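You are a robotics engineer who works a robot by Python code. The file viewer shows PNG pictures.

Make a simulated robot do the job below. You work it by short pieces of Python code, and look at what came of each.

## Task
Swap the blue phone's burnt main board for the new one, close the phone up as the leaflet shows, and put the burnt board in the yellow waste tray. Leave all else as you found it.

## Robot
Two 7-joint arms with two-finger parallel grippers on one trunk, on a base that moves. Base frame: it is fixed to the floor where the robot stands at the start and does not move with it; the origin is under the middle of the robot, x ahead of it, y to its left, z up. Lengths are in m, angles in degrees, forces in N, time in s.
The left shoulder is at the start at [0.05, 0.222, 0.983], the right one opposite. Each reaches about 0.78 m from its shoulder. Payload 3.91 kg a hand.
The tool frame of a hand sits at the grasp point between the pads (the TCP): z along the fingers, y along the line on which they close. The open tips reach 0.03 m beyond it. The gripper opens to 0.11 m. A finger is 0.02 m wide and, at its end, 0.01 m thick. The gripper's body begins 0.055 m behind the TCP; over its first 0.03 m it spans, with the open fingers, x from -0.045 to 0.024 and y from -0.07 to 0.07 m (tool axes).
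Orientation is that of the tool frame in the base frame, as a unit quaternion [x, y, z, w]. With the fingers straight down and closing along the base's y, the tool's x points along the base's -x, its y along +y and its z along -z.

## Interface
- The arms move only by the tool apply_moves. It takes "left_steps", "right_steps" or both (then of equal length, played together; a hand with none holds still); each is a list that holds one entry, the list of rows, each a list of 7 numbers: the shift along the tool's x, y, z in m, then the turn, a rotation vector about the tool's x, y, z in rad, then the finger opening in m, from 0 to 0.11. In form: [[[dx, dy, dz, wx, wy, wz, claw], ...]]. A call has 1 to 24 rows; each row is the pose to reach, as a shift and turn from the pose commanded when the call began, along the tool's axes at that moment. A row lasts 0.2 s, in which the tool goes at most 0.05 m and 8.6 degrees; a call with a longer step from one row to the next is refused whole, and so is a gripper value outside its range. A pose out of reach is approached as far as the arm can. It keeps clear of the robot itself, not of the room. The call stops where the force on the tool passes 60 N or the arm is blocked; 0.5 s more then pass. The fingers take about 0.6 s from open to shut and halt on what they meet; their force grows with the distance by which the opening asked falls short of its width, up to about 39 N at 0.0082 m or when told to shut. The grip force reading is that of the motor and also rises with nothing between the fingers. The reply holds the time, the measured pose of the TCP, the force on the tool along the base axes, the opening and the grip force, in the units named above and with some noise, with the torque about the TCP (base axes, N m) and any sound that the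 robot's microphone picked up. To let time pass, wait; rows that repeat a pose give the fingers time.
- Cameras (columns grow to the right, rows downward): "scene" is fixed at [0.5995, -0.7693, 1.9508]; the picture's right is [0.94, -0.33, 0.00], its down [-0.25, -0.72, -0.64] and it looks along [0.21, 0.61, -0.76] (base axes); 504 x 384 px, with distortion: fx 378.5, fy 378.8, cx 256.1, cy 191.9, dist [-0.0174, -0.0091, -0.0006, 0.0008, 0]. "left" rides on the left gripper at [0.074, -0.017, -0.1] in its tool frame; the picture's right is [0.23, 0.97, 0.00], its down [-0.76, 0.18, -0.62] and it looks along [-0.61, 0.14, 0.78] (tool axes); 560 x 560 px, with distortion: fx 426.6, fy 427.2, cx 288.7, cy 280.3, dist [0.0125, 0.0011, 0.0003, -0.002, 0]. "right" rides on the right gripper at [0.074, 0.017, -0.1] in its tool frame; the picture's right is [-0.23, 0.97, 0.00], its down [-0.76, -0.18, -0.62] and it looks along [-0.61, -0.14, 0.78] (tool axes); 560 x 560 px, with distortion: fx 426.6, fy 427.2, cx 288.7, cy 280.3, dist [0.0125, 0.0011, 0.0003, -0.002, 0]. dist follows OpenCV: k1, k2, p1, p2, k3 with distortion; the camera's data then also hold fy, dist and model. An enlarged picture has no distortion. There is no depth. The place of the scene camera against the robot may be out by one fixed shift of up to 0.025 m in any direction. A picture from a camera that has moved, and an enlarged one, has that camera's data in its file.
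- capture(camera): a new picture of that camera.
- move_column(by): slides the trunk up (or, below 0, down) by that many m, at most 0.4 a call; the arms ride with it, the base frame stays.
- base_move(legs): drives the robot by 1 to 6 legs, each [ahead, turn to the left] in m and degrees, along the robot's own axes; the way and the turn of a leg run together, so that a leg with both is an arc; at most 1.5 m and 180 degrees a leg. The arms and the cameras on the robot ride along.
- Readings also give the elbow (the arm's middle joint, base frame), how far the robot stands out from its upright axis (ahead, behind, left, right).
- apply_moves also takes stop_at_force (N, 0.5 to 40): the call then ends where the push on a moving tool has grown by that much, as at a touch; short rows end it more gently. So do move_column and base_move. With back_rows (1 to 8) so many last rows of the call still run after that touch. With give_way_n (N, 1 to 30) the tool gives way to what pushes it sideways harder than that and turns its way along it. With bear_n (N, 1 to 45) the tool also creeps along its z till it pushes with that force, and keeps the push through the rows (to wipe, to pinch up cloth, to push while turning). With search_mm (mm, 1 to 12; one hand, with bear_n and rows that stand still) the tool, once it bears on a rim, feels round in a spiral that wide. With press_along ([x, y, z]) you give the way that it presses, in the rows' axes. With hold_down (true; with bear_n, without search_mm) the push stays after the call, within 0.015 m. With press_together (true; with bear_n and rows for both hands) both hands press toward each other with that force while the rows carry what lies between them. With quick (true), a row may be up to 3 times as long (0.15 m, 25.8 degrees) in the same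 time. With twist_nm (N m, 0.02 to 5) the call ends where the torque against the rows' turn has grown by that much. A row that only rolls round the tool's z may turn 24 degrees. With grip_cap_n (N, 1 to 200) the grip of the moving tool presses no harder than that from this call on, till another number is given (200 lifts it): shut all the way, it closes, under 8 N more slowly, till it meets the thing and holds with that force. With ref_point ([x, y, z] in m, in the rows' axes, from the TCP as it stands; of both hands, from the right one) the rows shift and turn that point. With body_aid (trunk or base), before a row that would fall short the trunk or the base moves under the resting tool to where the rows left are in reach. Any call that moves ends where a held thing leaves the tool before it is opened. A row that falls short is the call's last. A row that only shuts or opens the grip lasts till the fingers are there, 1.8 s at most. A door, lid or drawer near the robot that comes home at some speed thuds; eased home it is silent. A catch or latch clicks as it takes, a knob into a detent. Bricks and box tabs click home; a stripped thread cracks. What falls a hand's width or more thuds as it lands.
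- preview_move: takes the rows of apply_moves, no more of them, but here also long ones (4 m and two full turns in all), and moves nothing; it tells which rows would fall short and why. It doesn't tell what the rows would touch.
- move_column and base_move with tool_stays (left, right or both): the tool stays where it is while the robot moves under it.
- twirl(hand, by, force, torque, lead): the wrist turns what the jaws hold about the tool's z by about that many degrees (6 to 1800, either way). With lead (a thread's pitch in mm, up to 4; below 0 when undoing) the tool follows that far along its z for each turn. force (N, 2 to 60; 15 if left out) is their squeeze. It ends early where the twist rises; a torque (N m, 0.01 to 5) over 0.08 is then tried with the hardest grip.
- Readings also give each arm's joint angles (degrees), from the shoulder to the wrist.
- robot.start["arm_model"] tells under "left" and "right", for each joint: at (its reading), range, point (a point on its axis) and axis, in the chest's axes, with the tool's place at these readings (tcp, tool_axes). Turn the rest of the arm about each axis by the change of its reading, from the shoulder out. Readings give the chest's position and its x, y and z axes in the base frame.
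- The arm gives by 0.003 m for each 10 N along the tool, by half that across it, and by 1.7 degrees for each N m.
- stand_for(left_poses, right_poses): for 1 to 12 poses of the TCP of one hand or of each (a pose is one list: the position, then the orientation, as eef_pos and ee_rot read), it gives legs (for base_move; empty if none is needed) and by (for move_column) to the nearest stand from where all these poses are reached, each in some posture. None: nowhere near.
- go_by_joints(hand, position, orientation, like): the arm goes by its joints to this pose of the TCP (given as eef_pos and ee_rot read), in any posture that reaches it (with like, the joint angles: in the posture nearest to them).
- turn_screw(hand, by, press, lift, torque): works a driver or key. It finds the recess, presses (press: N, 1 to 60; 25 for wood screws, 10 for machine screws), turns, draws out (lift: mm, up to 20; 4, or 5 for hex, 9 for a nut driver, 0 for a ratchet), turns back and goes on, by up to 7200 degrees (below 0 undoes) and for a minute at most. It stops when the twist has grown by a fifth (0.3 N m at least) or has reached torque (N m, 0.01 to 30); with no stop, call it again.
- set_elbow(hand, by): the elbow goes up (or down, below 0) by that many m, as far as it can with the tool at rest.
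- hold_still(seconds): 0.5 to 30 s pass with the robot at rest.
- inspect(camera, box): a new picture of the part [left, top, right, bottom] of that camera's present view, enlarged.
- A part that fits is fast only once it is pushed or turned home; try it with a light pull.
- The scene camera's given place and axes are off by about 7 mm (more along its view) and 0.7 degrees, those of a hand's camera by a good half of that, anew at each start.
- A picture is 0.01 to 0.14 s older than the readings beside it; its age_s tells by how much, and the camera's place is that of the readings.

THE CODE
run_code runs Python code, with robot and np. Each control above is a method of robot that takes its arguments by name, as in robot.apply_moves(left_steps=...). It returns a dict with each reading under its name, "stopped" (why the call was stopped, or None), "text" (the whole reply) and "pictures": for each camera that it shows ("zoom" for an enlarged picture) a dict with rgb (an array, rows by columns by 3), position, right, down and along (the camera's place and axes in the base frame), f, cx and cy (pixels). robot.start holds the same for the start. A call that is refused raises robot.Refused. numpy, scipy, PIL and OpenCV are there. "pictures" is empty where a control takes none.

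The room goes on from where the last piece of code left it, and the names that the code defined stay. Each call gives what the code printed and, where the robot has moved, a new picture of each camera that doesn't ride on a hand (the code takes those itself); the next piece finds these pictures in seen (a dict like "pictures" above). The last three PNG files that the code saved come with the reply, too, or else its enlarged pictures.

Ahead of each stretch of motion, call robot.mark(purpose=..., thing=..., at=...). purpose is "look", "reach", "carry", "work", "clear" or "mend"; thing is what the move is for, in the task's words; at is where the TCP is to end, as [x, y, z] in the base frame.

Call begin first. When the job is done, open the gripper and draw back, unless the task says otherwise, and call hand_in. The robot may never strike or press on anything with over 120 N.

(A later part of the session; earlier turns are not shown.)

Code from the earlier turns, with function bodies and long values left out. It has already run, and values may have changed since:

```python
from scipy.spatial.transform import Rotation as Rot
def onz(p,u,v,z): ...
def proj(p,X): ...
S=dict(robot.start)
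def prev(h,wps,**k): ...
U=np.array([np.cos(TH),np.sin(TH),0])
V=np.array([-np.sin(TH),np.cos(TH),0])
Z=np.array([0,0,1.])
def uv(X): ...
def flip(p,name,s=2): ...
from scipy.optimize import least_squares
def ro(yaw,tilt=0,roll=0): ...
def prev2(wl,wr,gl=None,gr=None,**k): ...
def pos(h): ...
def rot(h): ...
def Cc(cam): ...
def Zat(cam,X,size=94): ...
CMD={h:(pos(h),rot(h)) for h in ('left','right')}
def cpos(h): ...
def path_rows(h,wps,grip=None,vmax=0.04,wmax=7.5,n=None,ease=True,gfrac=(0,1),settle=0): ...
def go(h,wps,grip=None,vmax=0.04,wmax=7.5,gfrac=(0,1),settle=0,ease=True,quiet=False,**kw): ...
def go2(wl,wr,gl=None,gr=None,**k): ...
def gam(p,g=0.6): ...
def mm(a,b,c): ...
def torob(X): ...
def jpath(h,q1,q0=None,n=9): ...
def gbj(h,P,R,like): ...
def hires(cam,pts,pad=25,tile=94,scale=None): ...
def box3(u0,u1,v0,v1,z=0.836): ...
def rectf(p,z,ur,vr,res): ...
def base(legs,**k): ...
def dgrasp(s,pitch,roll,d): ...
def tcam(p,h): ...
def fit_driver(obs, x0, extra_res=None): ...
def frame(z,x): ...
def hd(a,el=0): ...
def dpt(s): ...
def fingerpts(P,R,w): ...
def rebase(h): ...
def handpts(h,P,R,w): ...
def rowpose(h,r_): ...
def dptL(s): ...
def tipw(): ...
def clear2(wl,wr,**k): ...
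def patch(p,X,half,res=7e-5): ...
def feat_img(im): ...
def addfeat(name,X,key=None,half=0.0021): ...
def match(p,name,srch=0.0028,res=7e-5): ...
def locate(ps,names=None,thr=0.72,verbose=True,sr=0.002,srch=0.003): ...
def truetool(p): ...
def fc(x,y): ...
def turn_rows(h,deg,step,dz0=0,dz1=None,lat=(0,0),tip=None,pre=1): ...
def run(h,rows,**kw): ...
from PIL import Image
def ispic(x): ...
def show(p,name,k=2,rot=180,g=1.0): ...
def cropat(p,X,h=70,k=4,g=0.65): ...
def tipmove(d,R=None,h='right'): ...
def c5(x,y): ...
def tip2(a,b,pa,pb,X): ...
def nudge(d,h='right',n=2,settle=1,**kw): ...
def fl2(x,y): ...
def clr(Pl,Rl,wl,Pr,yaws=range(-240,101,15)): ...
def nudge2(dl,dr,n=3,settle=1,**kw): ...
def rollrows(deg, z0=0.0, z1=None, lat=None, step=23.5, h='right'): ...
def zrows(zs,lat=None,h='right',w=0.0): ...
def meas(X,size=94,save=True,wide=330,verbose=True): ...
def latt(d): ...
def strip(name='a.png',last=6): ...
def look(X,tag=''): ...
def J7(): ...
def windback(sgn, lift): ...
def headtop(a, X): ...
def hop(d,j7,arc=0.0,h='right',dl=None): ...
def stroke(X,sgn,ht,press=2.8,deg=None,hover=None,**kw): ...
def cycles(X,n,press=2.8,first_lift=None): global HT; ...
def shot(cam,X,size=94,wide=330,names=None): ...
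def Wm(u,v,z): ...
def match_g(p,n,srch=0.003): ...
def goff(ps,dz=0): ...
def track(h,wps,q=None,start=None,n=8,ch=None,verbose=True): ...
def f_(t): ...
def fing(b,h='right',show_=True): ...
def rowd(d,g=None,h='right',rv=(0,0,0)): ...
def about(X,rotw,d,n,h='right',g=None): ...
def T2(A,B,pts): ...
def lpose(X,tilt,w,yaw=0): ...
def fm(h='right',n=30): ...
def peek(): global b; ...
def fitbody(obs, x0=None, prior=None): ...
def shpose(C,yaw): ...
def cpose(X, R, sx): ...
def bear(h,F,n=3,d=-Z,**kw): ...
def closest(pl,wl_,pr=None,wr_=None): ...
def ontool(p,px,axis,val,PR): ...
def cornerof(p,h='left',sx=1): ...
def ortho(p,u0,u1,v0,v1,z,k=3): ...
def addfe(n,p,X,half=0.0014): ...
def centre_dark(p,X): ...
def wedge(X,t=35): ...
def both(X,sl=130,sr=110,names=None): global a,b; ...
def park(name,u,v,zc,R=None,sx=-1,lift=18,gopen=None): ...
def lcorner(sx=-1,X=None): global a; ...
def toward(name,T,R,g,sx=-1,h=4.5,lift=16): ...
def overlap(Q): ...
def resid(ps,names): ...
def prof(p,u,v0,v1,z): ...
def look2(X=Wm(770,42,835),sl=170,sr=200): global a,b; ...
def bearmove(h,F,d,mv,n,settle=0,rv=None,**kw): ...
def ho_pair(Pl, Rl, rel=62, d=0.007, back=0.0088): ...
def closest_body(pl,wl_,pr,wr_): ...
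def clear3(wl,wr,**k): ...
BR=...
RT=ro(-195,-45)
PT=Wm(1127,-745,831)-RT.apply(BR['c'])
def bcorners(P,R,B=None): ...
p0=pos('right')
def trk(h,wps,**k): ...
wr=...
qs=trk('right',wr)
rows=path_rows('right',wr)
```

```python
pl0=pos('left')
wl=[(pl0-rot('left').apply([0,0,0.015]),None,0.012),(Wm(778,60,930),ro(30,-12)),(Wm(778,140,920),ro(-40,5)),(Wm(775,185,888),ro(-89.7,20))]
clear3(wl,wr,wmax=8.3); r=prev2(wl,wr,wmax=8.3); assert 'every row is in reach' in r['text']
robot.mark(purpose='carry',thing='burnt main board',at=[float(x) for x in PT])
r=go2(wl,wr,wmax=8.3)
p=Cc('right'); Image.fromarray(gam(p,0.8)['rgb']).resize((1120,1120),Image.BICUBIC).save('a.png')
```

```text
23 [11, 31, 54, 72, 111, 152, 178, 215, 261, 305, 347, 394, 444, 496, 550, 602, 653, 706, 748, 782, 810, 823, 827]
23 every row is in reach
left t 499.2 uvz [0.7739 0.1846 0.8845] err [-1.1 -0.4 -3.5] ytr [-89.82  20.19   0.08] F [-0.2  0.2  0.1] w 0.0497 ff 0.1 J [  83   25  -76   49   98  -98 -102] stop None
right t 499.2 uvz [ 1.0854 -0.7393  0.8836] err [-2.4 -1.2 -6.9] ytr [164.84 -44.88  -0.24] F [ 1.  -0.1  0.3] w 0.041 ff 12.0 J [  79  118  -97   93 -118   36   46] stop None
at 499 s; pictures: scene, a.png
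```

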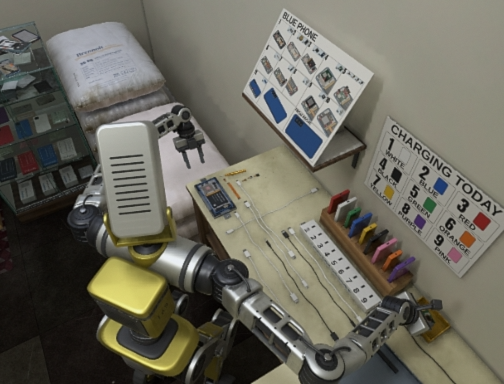

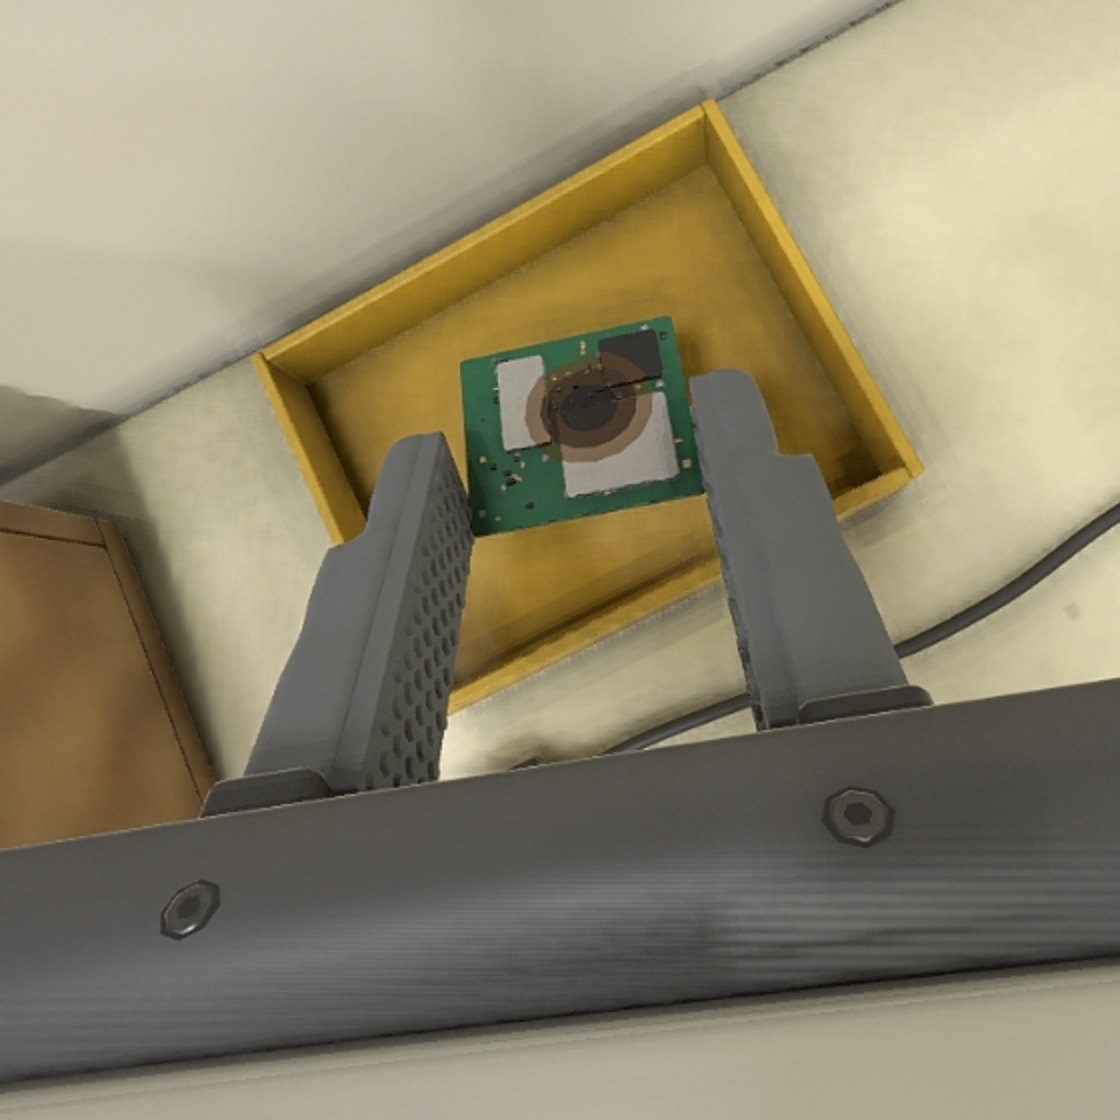

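```python
for zr in (0.838,0.842,0.846):
    print(zr,[uv(onz(p,x/2,y/2,zr))[:2].round(4).tolist() for x,y in [(270,361),(704,117),(905,466)]])
print('floor',[uv(onz(p,x/2,y/2,0.822))[:2].round(4).tolist() for x,y in [(305,385),(708,165)]])
print(bcorners(pos('right'),rot('right')).round(1))
```

```text
0.838 [[1.1618, -0.6908], [1.1642, -0.7971], [1.0807, -0.7997]]
0.842 [[1.1596, -0.6923], [1.1619, -0.7961], [1.0803, -0.7986]]
0.846 [[1.1573, -0.6937], [1.1595, -0.7951], [1.08, -0.7975]]
floor [[1.1612, -0.6906], [1.1627, -0.7971]]
[[1099.8 -721.1  861.8]
 [1135.7 -730.7  849.2]
 [1088.8 -761.4  861.3]
 [1124.7 -771.1  848.6]]
at 499 s; pictures: none, as the robot has not moved
```

```python
print(uv(pos('right'))*1000-uv(cpos('right'))*1000)
rebase('right'); p0=pos('right')
go('right',[(p0+mm(8,1,-16),None,0.008),(p0+mm(10,1,-27),None,0.003)],stop_at_force=2.5,settle=1)
print(bcorners(pos('right'),rot('right')).round(1))
p=Cc('right'); Image.fromarray(gam(p,0.8)['rgb']).resize((1120,1120),Image.BICUBIC).save('a.png')
```

```text
[-2.4372 -1.231  -6.8608]
right t 501.0 uvz [ 1.0944 -0.7381  0.857 ] err [-1.   0.2  0.4] ytr [164.91 -44.84  -0.23] F [-0.2 -0.7 -0.4] w 0.041 ff 12.1 J [  80  114 -101   90 -120   33   49] stop None
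[[1108.7 -719.9  835.2]
 [1144.6 -729.5  822.6]
 [1097.8 -760.2  834.7]
 [1133.6 -769.8  822. ]]
at 501 s; pictures: scene, a.png
```

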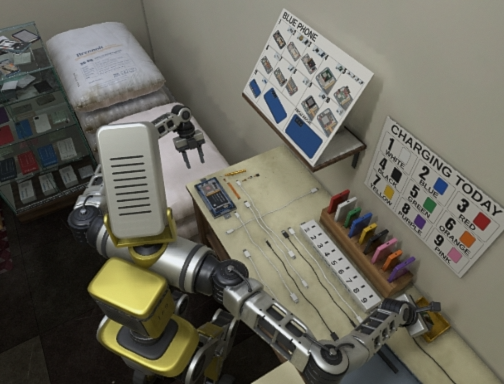

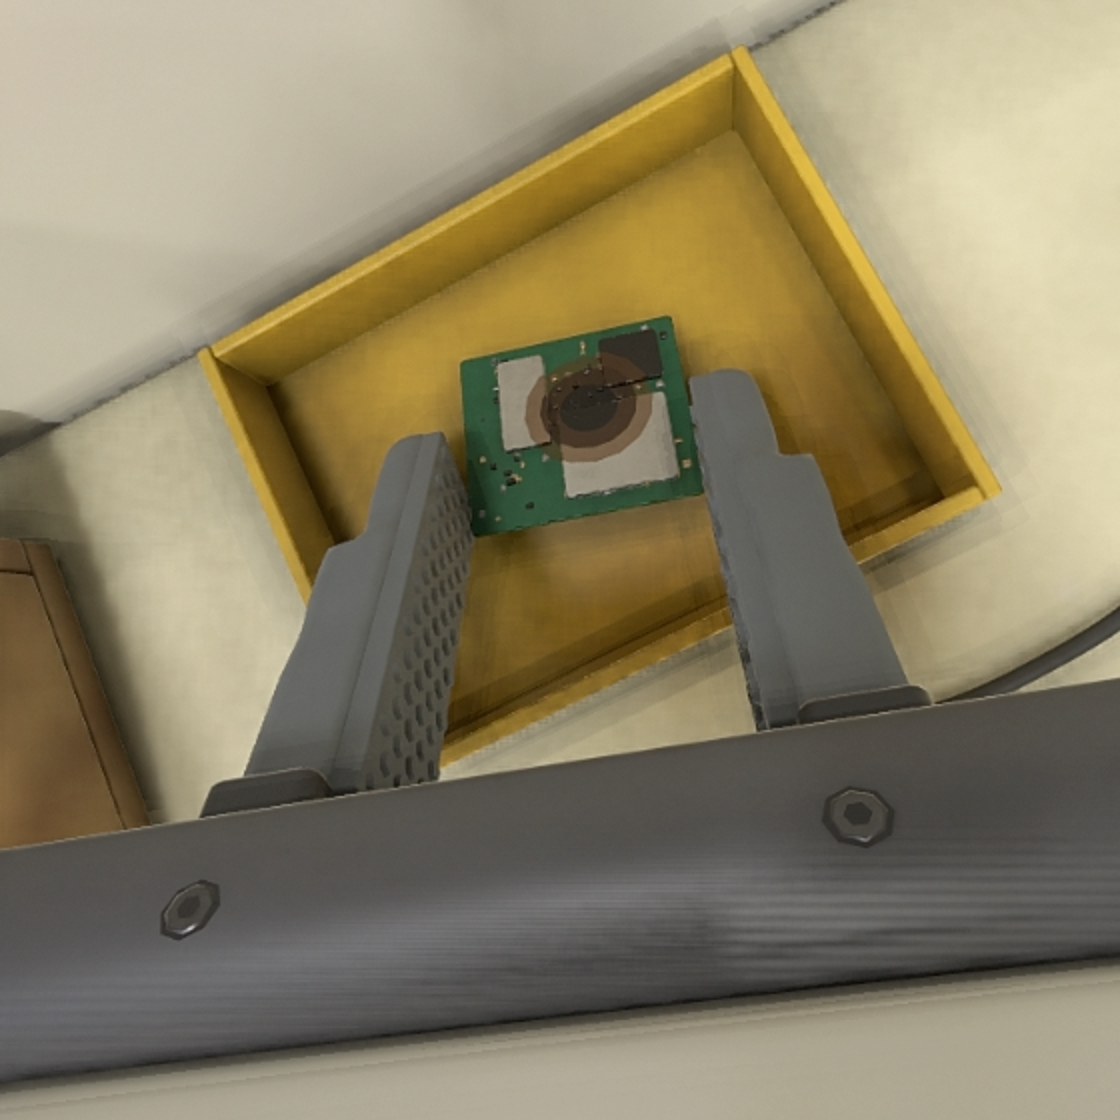

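```python
robot.mark(purpose='clear',thing='burnt main board',at=[float(x) for x in pos('right')+mm(-30,0,50)])
run('right',[rowd(mm(0,0,0),g,'right') for g in (0.043,0.049,0.049)])
p=Cc('right'); Image.fromarray(gam(p,0.8)['rgb']).resize((1120,1120),Image.BICUBIC).save('a.png')
RN=ro(-175,0); PN=Wm(794.5,-981,885)
rebase('right'); p0=pos('right')
wr=[(p0+mm(-15,3,30),None,0.02),(Wm(1010,-800,925),ro(-190,-30),0.045),(Wm(880,-930,925),ro(-180,-8),0.045),(PN+mm(6,3,15),RN,0.04),(PN,RN,0.015)]
qs=trk('right',wr); r=prev('right',wr)
```

```text
right t 502.0 uvz [ 1.0944 -0.7381  0.857 ] err [-1.   0.2  0.4] ytr [164.91 -44.84  -0.24] F [-0.6 -0.5 -0.3] w 0.0496 ff 0.1 J [  80  114 -101   90 -120   33   49] stop None
  > left_mean force: [-0.06, -0.23, -0.18]
  > right_mean force: [-0.1, -0.27, -0.2]
  M [-0.01, 0.0, -0.01]
right [ 1.079 -0.735  0.887] J [  79  119  -96   95 -118   37   46] err 0.0 elb [ 0.67 -0.74  1.1 ] wr [ 0.95 -0.7   1.02]
right [ 1.01  -0.8    0.925] J [ 79 127 -86  87 -87  56   7] err 0.0 elb [ 0.63 -0.74  1.11] wr [ 0.92 -0.78  1.09]
right [ 0.88  -0.93   0.925] J [ 78 127 -86  54 -76  83 -37] err 0.0 elb [ 0.63 -0.74  1.11] wr [ 0.85 -0.93  1.11]
right [ 0.8   -0.978  0.9  ] J [ 80 127 -94  41 -77  87 -55] err 0.0 elb [ 0.63 -0.75  1.1 ] wr [ 0.8  -0.98  1.09]
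right [ 0.794 -0.981  0.885] J [ 83 128 -96  41 -78  85 -56] err 0.0 elb [ 0.63 -0.75  1.09] wr [ 0.79 -0.98  1.08]
14 every row is in reach
at 502 s; pictures: scene, a.png
```

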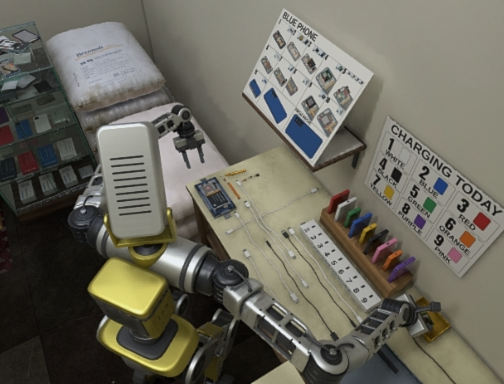

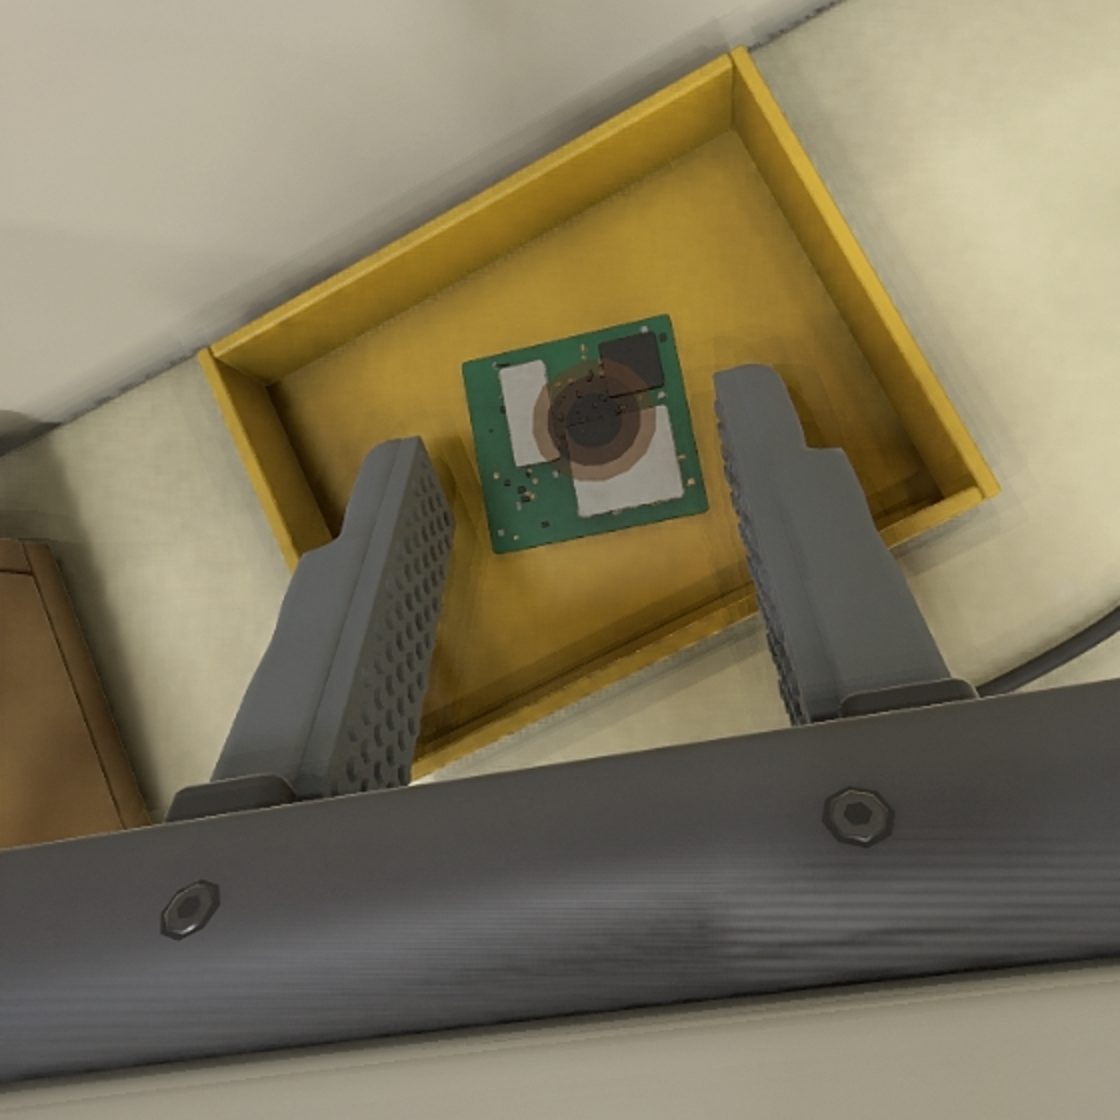

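```python
for R_ in [ro(-179.7,12),ro(-179.7,-12)]:
    trk('right',[(Wm(900,-750,930),ro(-177,0)),(Wm(915,-500,930),ro(-178,0)),(Wm(870,-250,930),ro(-179,0)),(Wm(790,20,900),R_),(Wm(759,58.7,838)-R_.apply([0,0,0.03]),R_)],q=qs[-1],start=(PN,RN)); print()
robot.mark(purpose='reach',thing='new main board',at=[float(x) for x in PN+mm(0,0,-27)])
go('right',wr,grip=0.048,settle=1)
XN=Wm(806,-980,829)
pz=Zat('right',XN,size=200); flip(gam(pz,0.7),'a.png',2)
p=Cc('right'); flip(gam(p,0.7),'b.png',2)
```

```text
right [ 0.9  -0.75  0.93] J [ 71 132 -79  97 -78  85  -1] err 0.0 elb [ 0.61 -0.74  1.14] wr [ 0.9  -0.75  1.12]
right [ 0.915 -0.5    0.93 ] J [ 66 109 -62 124 -81  90  52] err 0.0 elb [ 0.73 -0.72  1.12] wr [ 0.92 -0.5   1.12]
right [ 0.87 -0.25  0.93] J [ 74  54 -62 120 -91 108  99] err 0.0 elb [ 0.9  -0.52  1.03] wr [ 0.87 -0.25  1.12]
right [0.79 0.02 0.9 ] J [ 80   1 -70  64 -96 101  98] err 0.0 elb [ 0.84 -0.26  1.03] wr [0.83 0.02 1.09]
right [0.765 0.059 0.867] J [ 79  -8 -73  52 -98  96  95] err 0.0 elb [ 0.81 -0.23  1.02] wr [0.8  0.06 1.05]

right [ 0.9  -0.75  0.93] J [ 71 132 -79  97 -78  85  -1] err 0.0 elb [ 0.61 -0.74  1.14] wr [ 0.9  -0.75  1.12]
right [ 0.915 -0.5    0.93 ] J [ 66 109 -62 124 -81  90  52] err 0.0 elb [ 0.73 -0.72  1.12] wr [ 0.92 -0.5   1.12]
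right [ 0.87 -0.25  0.93] J [ 74  54 -62 120 -91 108  99] err 0.0 elb [ 0.9  -0.52  1.03] wr [ 0.87 -0.25  1.12]
right [0.79 0.02 0.9 ] J [  83   -1  -78   75 -112  104  108] err 0.0 elb [ 0.83 -0.25  1.04] wr [0.75 0.02 1.09]
right [0.753 0.059 0.867] J [  81  -11  -81   64 -114   99  109] err 0.0 elb [ 0.79 -0.22  1.03] wr [0.71 0.06 1.05]

right t 505.3 uvz [ 0.7967 -0.9803  0.885 ] err [2.2 0.7 0. ] ytr [-174.84    0.1    -0.29] F [ 0.4 -0.3 -0.2] w 0.0496 ff 0.1 J [ 80 127 -98  41 -74  84 -56] stop None
at 505 s; pictures: scene, a.png, b.png
```

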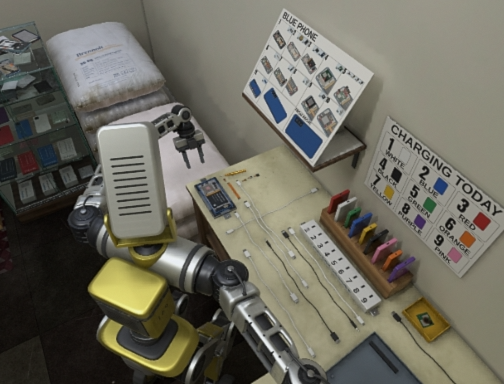

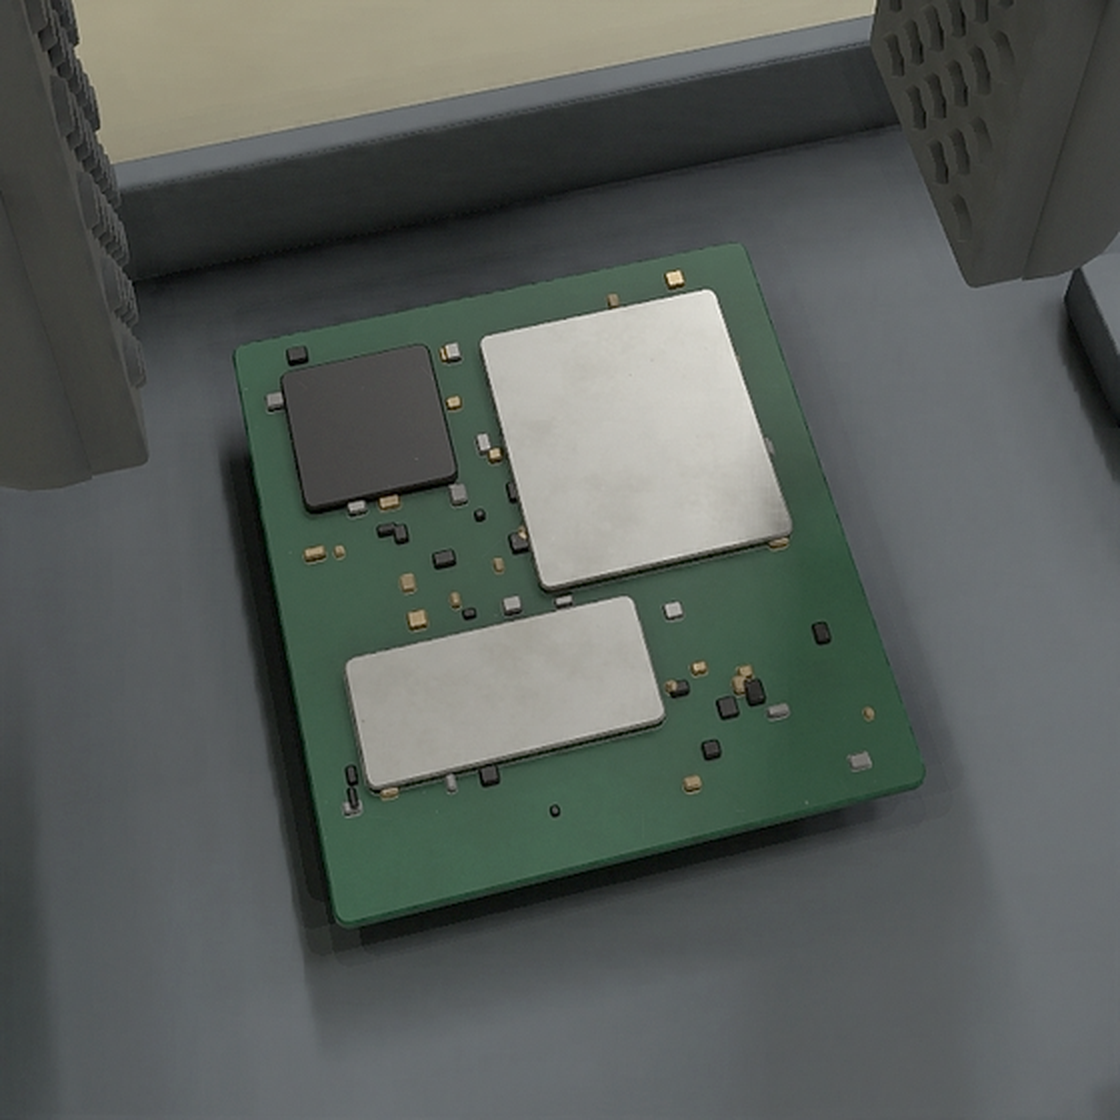

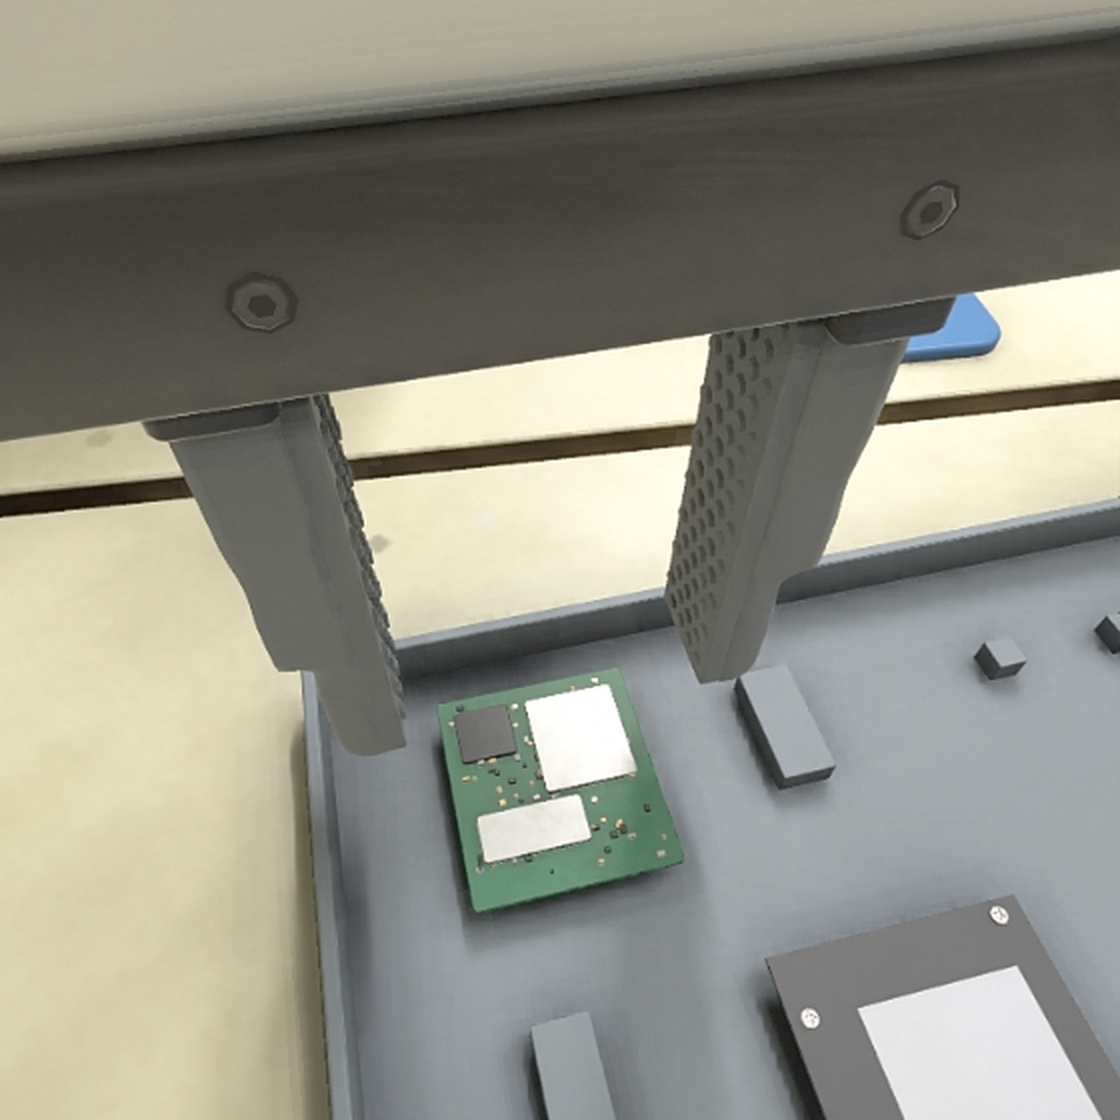

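```python
from scipy.ndimage import map_coordinates, gaussian_filter, gaussian_filter1d
BD=[0.0418,0.0392,0.0009]
def green(p):
    im=p['rgb'].astype(float); return gaussian_filter((im[...,1]-(im[...,0]+im[...,2])/2)/(im.sum(2)/3+12),0.6)
def bedges(p,P,R,dims=None):
    du,dv,t=dims or BD; cam=R.inv().apply(p['position']-P); E=[]
    for ax,s in((0,1),(0,-1),(1,1),(1,-1)):
        h=[du/2,dv/2]; L=h[1-ax]-0.0018; ts=np.linspace(-L,L,30); m=np.zeros((30,3)); m[:,ax]=s*h[ax]; m[:,1-ax]=ts
        if cam[ax]*s>h[ax]: m[:,2]=-t
        n=np.zeros(3); n[ax]=s; E.append((m,n))
    return E
def boardfit(ps,P,R,w=(12,5,3),prior=None,draw=None,dims=None,thr=0.012):
    ps=[ps] if isinstance(ps,dict) else ps; Gs=[green(p) for p in ps]; P0,R0_=P,R
    for wi in w:
        obs=[]
        for p,Gi in zip(ps,Gs):
            for m,n in bedges(p,P,R,dims):
                q=proj(p,P+R.apply(m)); tq=q[-1]-q[0]; tq/=np.linalg.norm(tq); nq=np.array([-tq[1],tq[0]])
                if (proj(p,P+R.apply(m[15]+n*1e-3))-q[15])@nq<0: nq=-nq
                s=np.arange(-wi-2,wi+2.01,0.25)
                for mi,qi in zip(m,q):
                    xy=qi[None]+s[:,None]*nq
                    if xy.min()<1 or xy.max()>558: continue
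                    pr=map_coordinates(Gi,[xy[:,1],xy[:,0]],order=1); g=-gaussian_filter1d(pr,2,order=1)*4; j=8+g[8:-8].argmax()
                    if g[j]>thr and pr[max(j-10,0)]>0.08: obs.append((p,mi,qi+s[j]*nq,nq))
        def f(x):
            Rx=Rot.from_rotvec(x[3:])*R0_; r=[(proj(p,P0+x[:3]+Rx.apply(m))-q)@nq for p,m,q,nq in obs]
            return np.r_[r,x/prior] if prior is not None else np.array(r)
        sol=least_squares(f,np.r_[P-P0,(R*R0_.inv()).as_rotvec()],x_scale=[1e-3]*3+[1e-2]*3,loss='cauchy',f_scale=0.5)
        P=P0+sol.x[:3]; R=Rot.from_rotvec(sol.x[3:])*R0_
    r=sol.fun[:len(obs)]; print('board n',len(obs),'inl',(abs(r)<1).sum(),'med',np.median(abs(r)).round(2),'c',(uv(P)*1000).round(2),'rot(uvz)',np.degrees(uv((R*RB0.inv()).as_rotvec())).round(2))
    return P,R
RB0=Rot.from_matrix(np.c_[U,V,Z])
def unflip(x,y): return (1120-x)/2-0.5,(1120-y)/2-0.5
obs=[(pz,np.array([su*0.0209,sv*0.0196,0]),*unflip(x,y)) for su,sv,x,y in[(-1,-1,231,347),(-1,1,745,240),(1,1,927,777),(1,-1,336,921)]]
P_,R_=fitbody(obs,np.r_[XN,0,0,np.radians(15)]); print(uv(P_)*1000,np.degrees(uv((R_*RB0.inv()).as_rotvec())))
PB,RB=boardfit(pz,P_,R_)
PB2,RB2=boardfit(pz,P_,RB0*Rot.from_euler('z',5,degrees=True),prior=np.array([1,1,1,1e-4,1e-4,1]))
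```

```text
rms px 0.26
[ 805.2292 -979.5736  828.7686] [0.1962 0.3065 5.2002]
board n 120 inl 120 med 0.21 c [ 805.7  -979.71  829.69] rot(uvz) [0.07 0.49 5.25]
board n 120 inl 119 med 0.25 c [ 805.82 -979.73  829.97] rot(uvz) [-0.    0.    5.23]
at 505 s; pictures: none, as the robot has not moved
```

```python
PBn=Wm(805.4,-979.63,829.1); RBn=RB0*Rot.from_euler('z',5.2,degrees=True)
RN=ro(-174.8,0); PG=PBn+RBn.apply([-0.0115,0,0]); PG[2]=0.8576
PRt,RRt=truetool(pz); print(uv(PRt)*1000,uv(pos('right'))*1000)
d=PG-PRt; print(uv(d)*1000)
robot.mark(purpose='reach',thing='new main board',at=[float(x) for x in PG])
rebase('right'); p0=pos('right')
go('right',[(p0+d+mm(0,0,6),RN,0.010),(p0+d,RN,0.004)],settle=1)
pz=Zat('right',PBn,size=230); flip(gam(pz,0.7),'a.png',2)
PB,RB=boardfit(pz,PBn,RBn,w=(25,8,3))
PRt,RRt=truetool(pz); print('board in tool',(RRt.inv().apply(PB-PRt)*1000).round(2), np.degrees((RRt.inv()*RB).as_rotvec()).round(2))
```

```text
[ 796.6508 -980.3411  885.    ] [ 796.6508 -980.3411  885.    ]
[ -2.7035  -0.3312 -27.4   ]
right t 506.3 uvz [ 0.793  -0.9809  0.8599] err [-1.  -0.2  2.3] ytr [-174.91   -0.04    0.37] F [-0.3 -0.  -0.1] w 0.0496 ff 0.0 J [  87  128 -101   42  -79   82  -55] stop None
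board n 120 inl 118 med 0.25 c [ 805.47 -979.37  830.76] rot(uvz) [0.28 0.66 5.2 ]
board in tool [12.54 -0.6  29.14] [-179.31    0.17   -1.07]
at 506 s; pictures: scene, a.png
```

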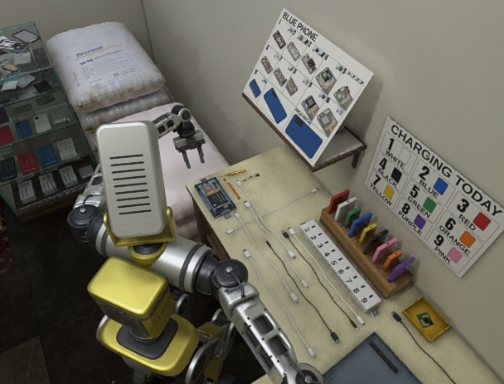

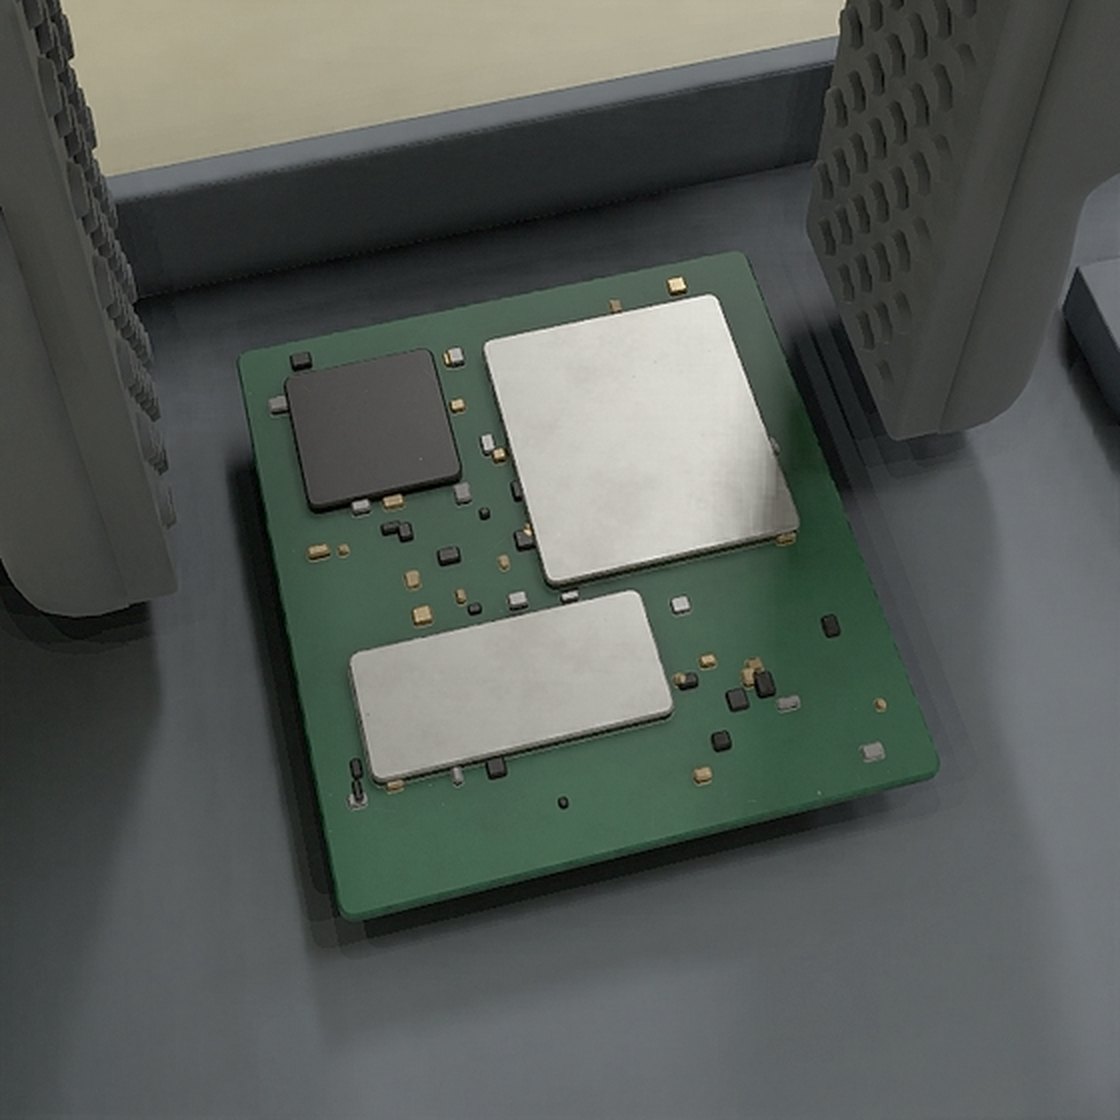

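```python
obs=[(pz,np.array([su*0.0209,sv*0.0196,0]),*unflip(x,y)) for su,sv,x,y in[(-1,-1,235.5,353),(-1,1,745,249),(1,1,942,767),(1,-1,344,913)]]
P_,R_=fitbody(obs,np.r_[XN,0,0,np.radians(15)]); print(uv(P_)*1000,np.degrees(uv((R_*RB0.inv()).as_rotvec())),(RRt.inv().apply(P_-PRt)*1000).round(2))
def green(p):
    im=p['rgb'].astype(float); g=im[...,1]-(im[...,0]+im[...,2])/2; return gaussian_filter(g/max(np.percentile(g,92),4)*0.35,0.6)
PB,RB=boardfit(pz,PBn,RBn,w=(25,8,3)); print((RRt.inv().apply(PB-PRt)*1000).round(2))
# overlay of finger corner model
im=Image.fromarray(gam(pz,0.6)['rgb']).resize((1680,1680),Image.BICUBIC); from PIL import ImageDraw
dr=ImageDraw.Draw(im); w=S['right_grip_width']
for sy in (1,-1):
    for sx in (1,-1):
        q=(proj(pz,PRt+RRt.apply([sx*0.010,sy*w/2,0.03005]))+0.5)*3; dr.ellipse([q[0]-3,q[1]-3,q[0]+3,q[1]+3],outline='red')
for m,n in bedges(pz,PB,RB):
    for q in (proj(pz,PB+RB.apply(m))+0.5)*3: dr.point(list(q),fill='yellow')
im.rotate(180).save('a.png')
```

```text
rms px 0.23
[ 804.9045 -979.1425  829.7524] [-0.4549  0.5674  5.4598] [12.   -0.88 30.15]
board n 120 inl 120 med 0.25 c [ 805.27 -979.27  830.24] rot(uvz) [-0.02  0.77  5.36]
[12.35 -0.73 29.67]
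at 506 s; pictures: a.png
```

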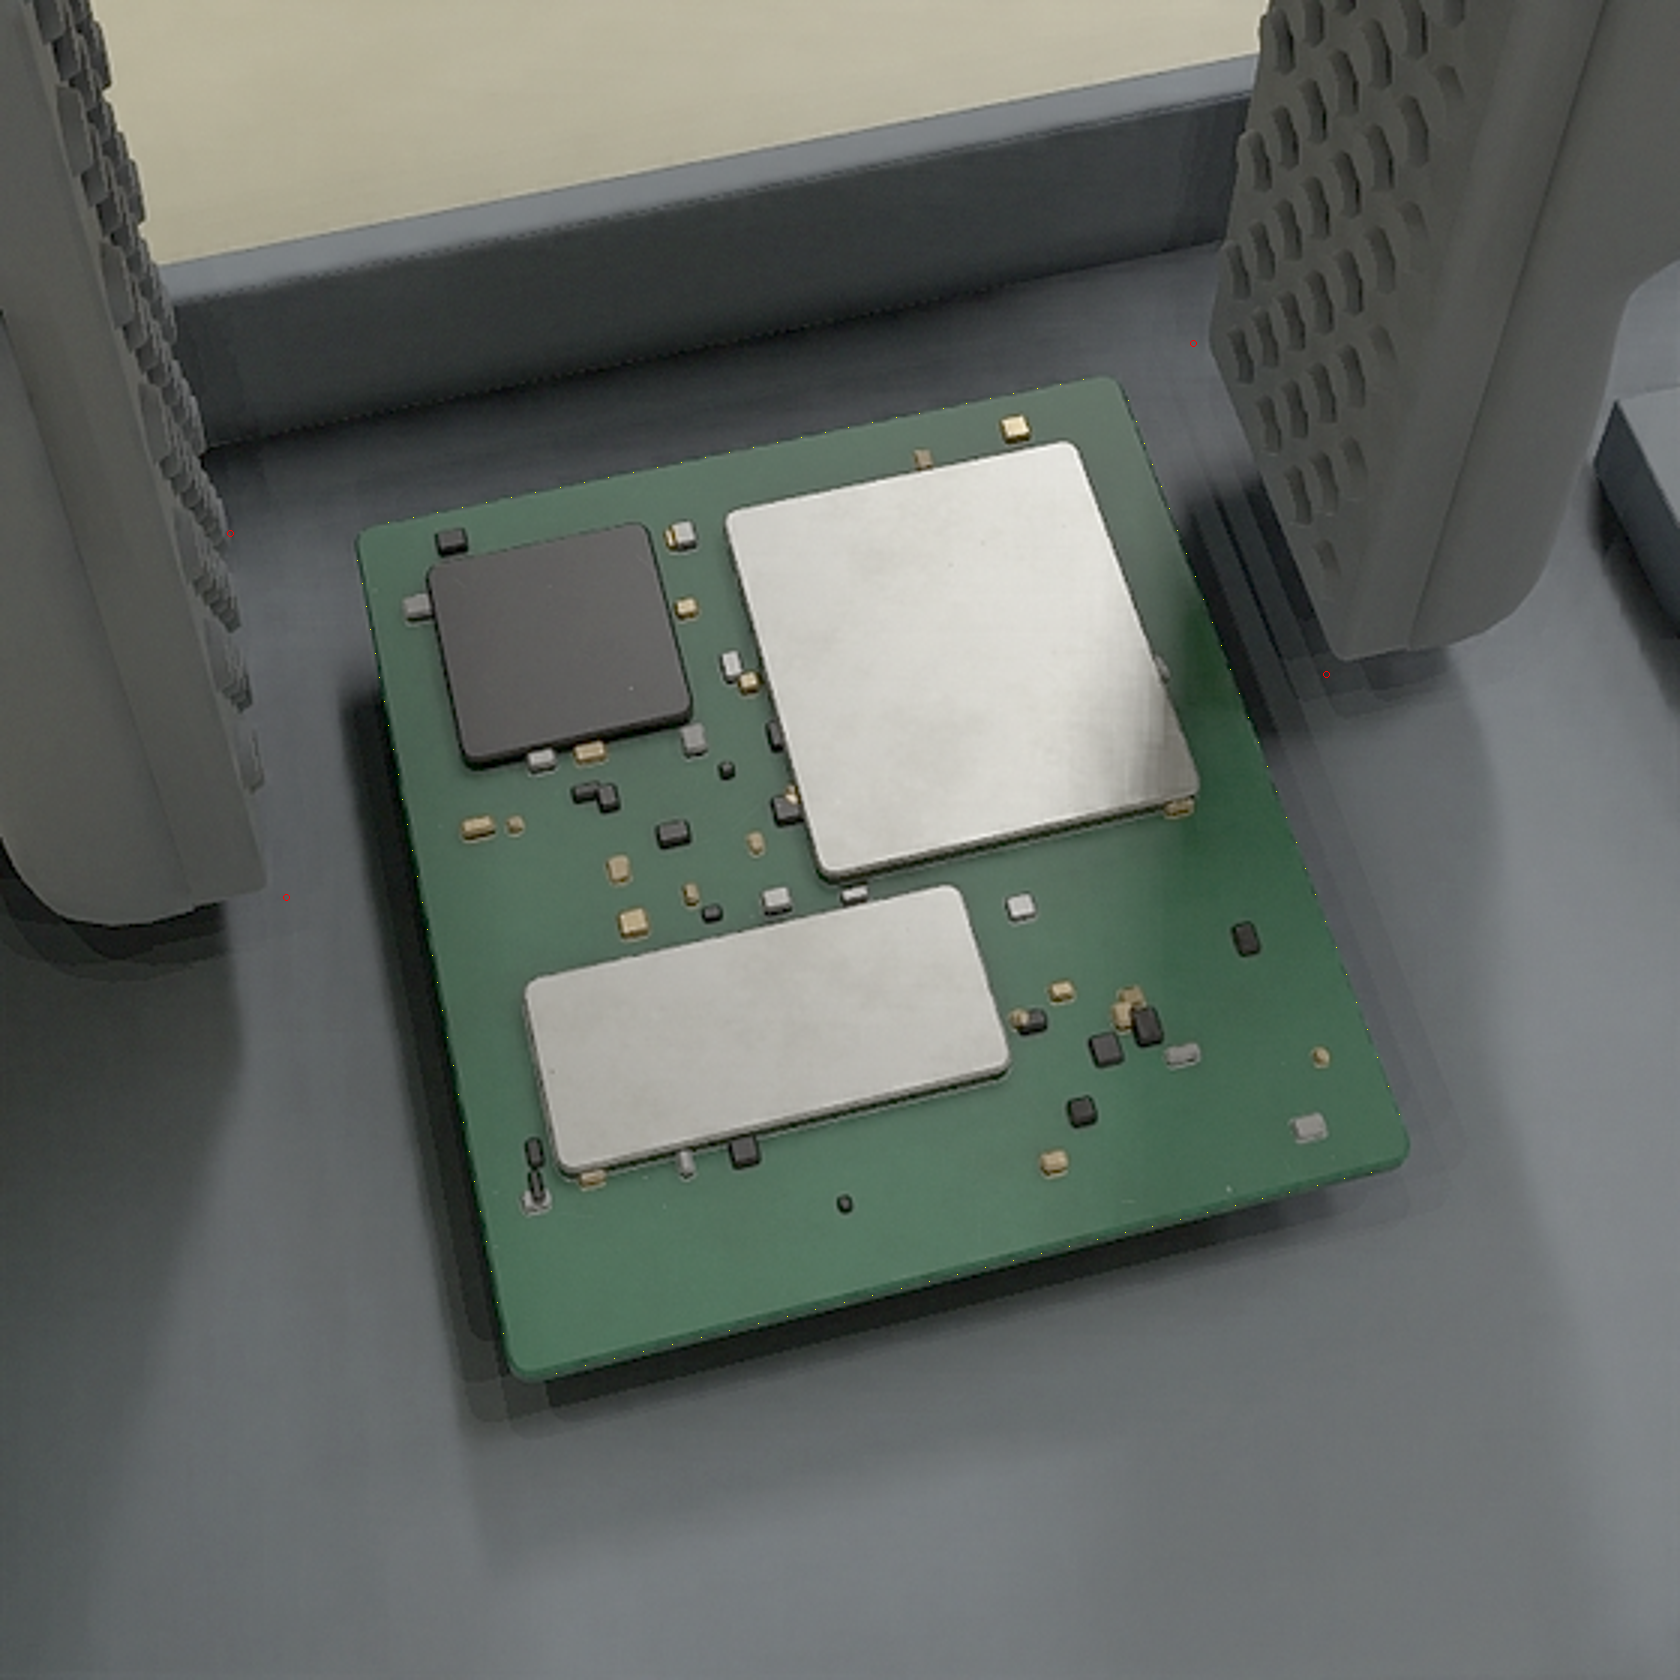

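```python
nudge(mm(0,0,-1.8),'right',n=1,settle=1)
pz=Zat('right',PBn,size=230)
PB,RB=boardfit(pz,PB,RB,w=(25,8,3)); PRt,RRt=truetool(pz); print((RRt.inv().apply(PB-PRt)*1000).round(2))
```

```text
right t 506.8 uvz [ 0.7929 -0.9804  0.857 ] err [-1.1  0.3  1.2] ytr [-174.9    -0.04    0.39] F [-0.3 -0.3  1.2] w 0.0496 ff 0.0 J [  87  128 -102   42  -79   82  -55] stop None
  M [0.01, 0.0, 0.03]
board n 120 inl 119 med 0.22 c [ 805.21 -978.91  828.68] rot(uvz) [-0.02  0.72  5.37]
[12.39 -0.56 28.32]
at 507 s; pictures: scene, 1990_zoom.png
```

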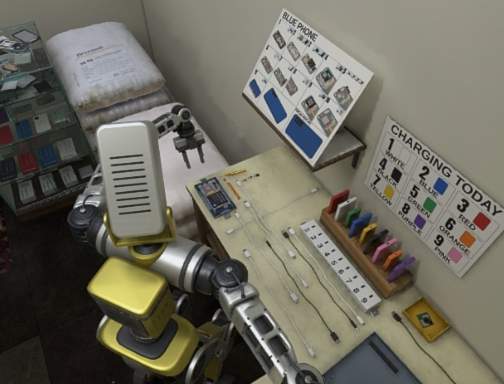

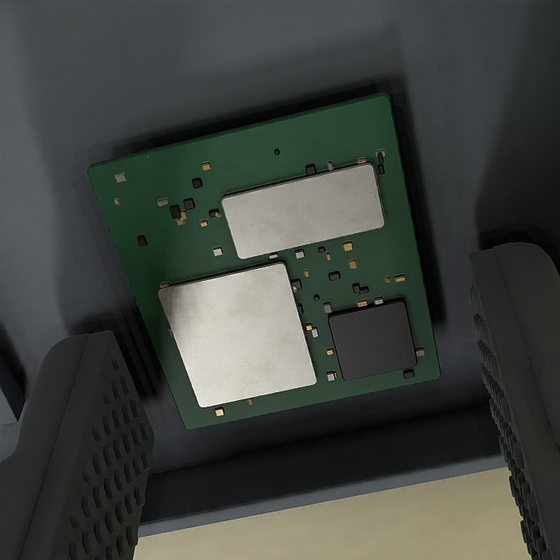

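```python
run('right',[rowd(mm(0,0,0),g,'right') for g in (0.044,0.041,0.039,0.0375,0.0363,0.0363,0.0363)])
pz=Zat('right',PBn,size=230); flip(gam(pz,0.7),'a.png',2)
PB,RB=boardfit(pz,PB,RB,w=(12,6,3)); PRt,RRt=truetool(pz); print((RRt.inv().apply(PB-PRt)*1000).round(2))
```

```text
right t 508.6 uvz [ 0.7929 -0.9805  0.857 ] err [-1.1  0.2  1.2] ytr [-174.91   -0.04    0.39] F [-0.7 -0.1  0.1] w 0.0383 ff 10.7 J [  87  128 -102   42  -79   82  -55] stop None
  > left_mean force: [0.1, 0.2, -0.13]
  > right_mean force: [0.04, 0.01, -0.11]
  M [-0.02, 0.02, 0.01]
board n 111 inl 97 med 0.23 c [ 805.21 -979.45  828.96] rot(uvz) [-0.61  0.77  5.34]
[12.36 -0.11 28.05]
at 509 s; pictures: scene, a.png
```

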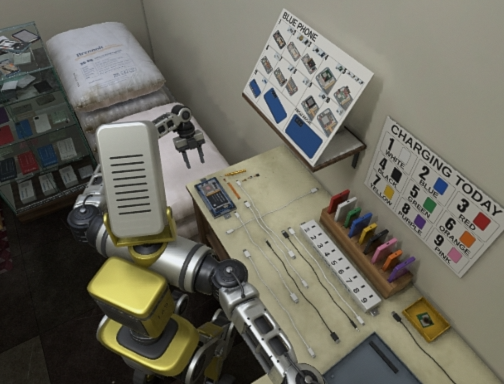

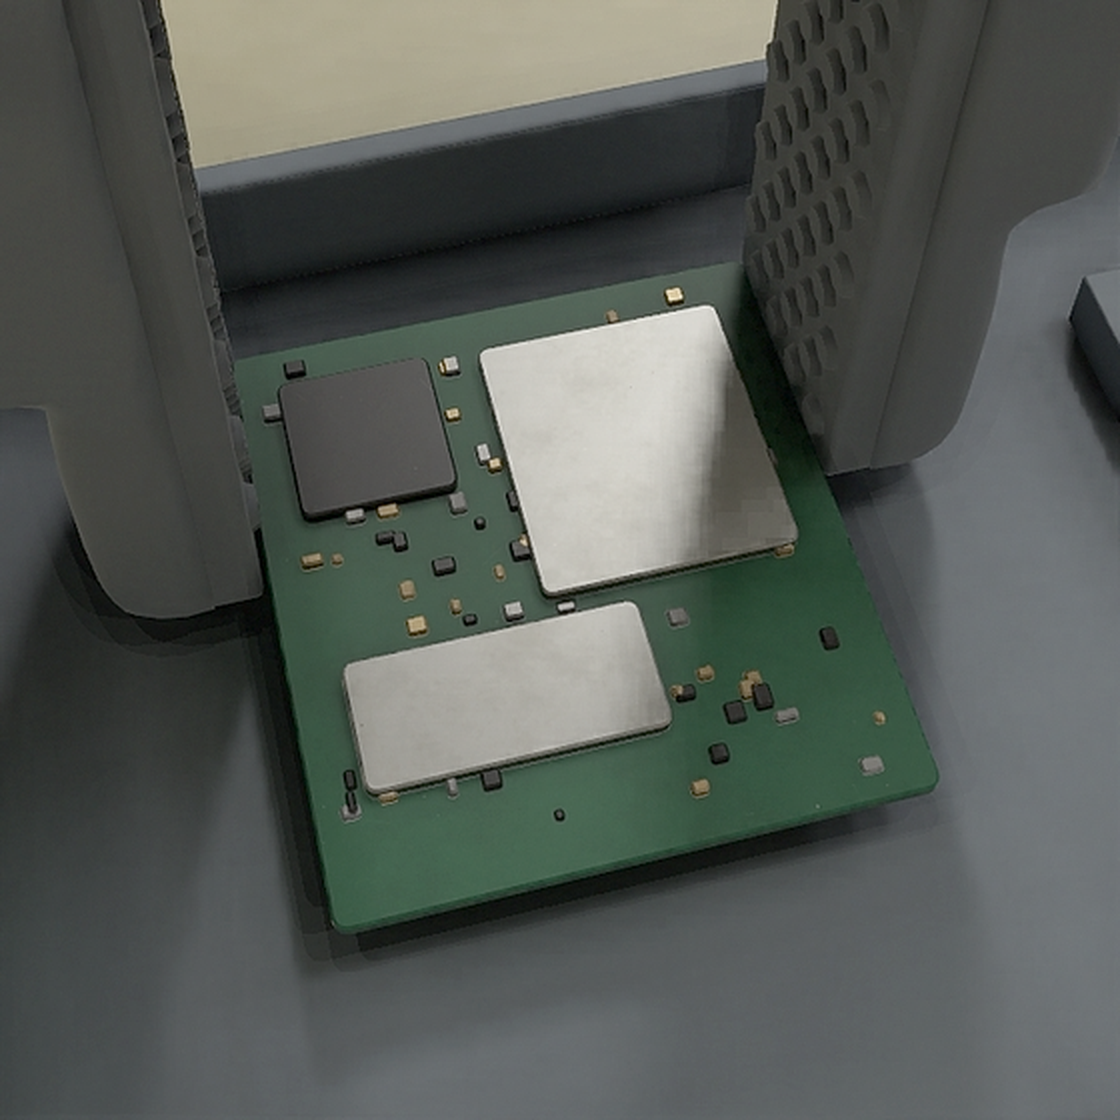

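```python
BN=dict(c=RRt.inv().apply(PB-PRt),R=RRt.inv()*RB)
RI=ro(-179.67,12)
rebase('right'); p0=pos('right')
wr=[(p0+mm(2,2,28),None,0.02),(Wm(880,-770,925),ro(-177,0),0.049),(Wm(905,-500,930),ro(-178,2),0.049),(Wm(868,-250,925),ro(-179,6),0.049),(Wm(780,25,900),RI,0.049)]
print(len(path_rows('right',wr)))
r=prev('right',wr)
print(np.round([uv(rowpose('right',x)[0])*1000 for x in path_rows('right',wr)]))
closest((pos('left'),rot('left')),0.05,(Wm(765,59,867),RI),0.04)
```

```text
31
24 every row is in reach
[[ 793. -980.  867.]
 [ 794. -979.  882.]
 [ 799. -972.  892.]
 [ 811. -949.  901.]
 [ 828. -914.  909.]
 [ 846. -872.  916.]
 [ 864. -827.  921.]
 [ 877. -785.  924.]
 [ 884. -749.  926.]
 [ 889. -712.  927.]
 [ 893. -675.  928.]
 [ 897. -638.  929.]
 [ 900. -600.  929.]
 [ 902. -563.  930.]
 [ 904. -526.  930.]
 [ 905. -489.  930.]
 [ 904. -452.  930.]
 [ 901. -415.  929.]
 [ 895. -378.  929.]
 [ 888. -341.  928.]
 [ 880. -305.  927.]
 [ 872. -268.  926.]
 [ 864. -232.  924.]
 [ 855. -196.  922.]
 [ 846. -161.  920.]
 [ 835. -125.  917.]
 [ 823.  -90.  914.]
 [ 811.  -55.  910.]
 [ 798.  -20.  906.]
 [ 786.    9.  902.]
 [ 780.   25.  900.]]
min 0.0341 L [-45. -15. -60.] R [-24. -70. -88.]
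at 509 s; pictures: scene
```

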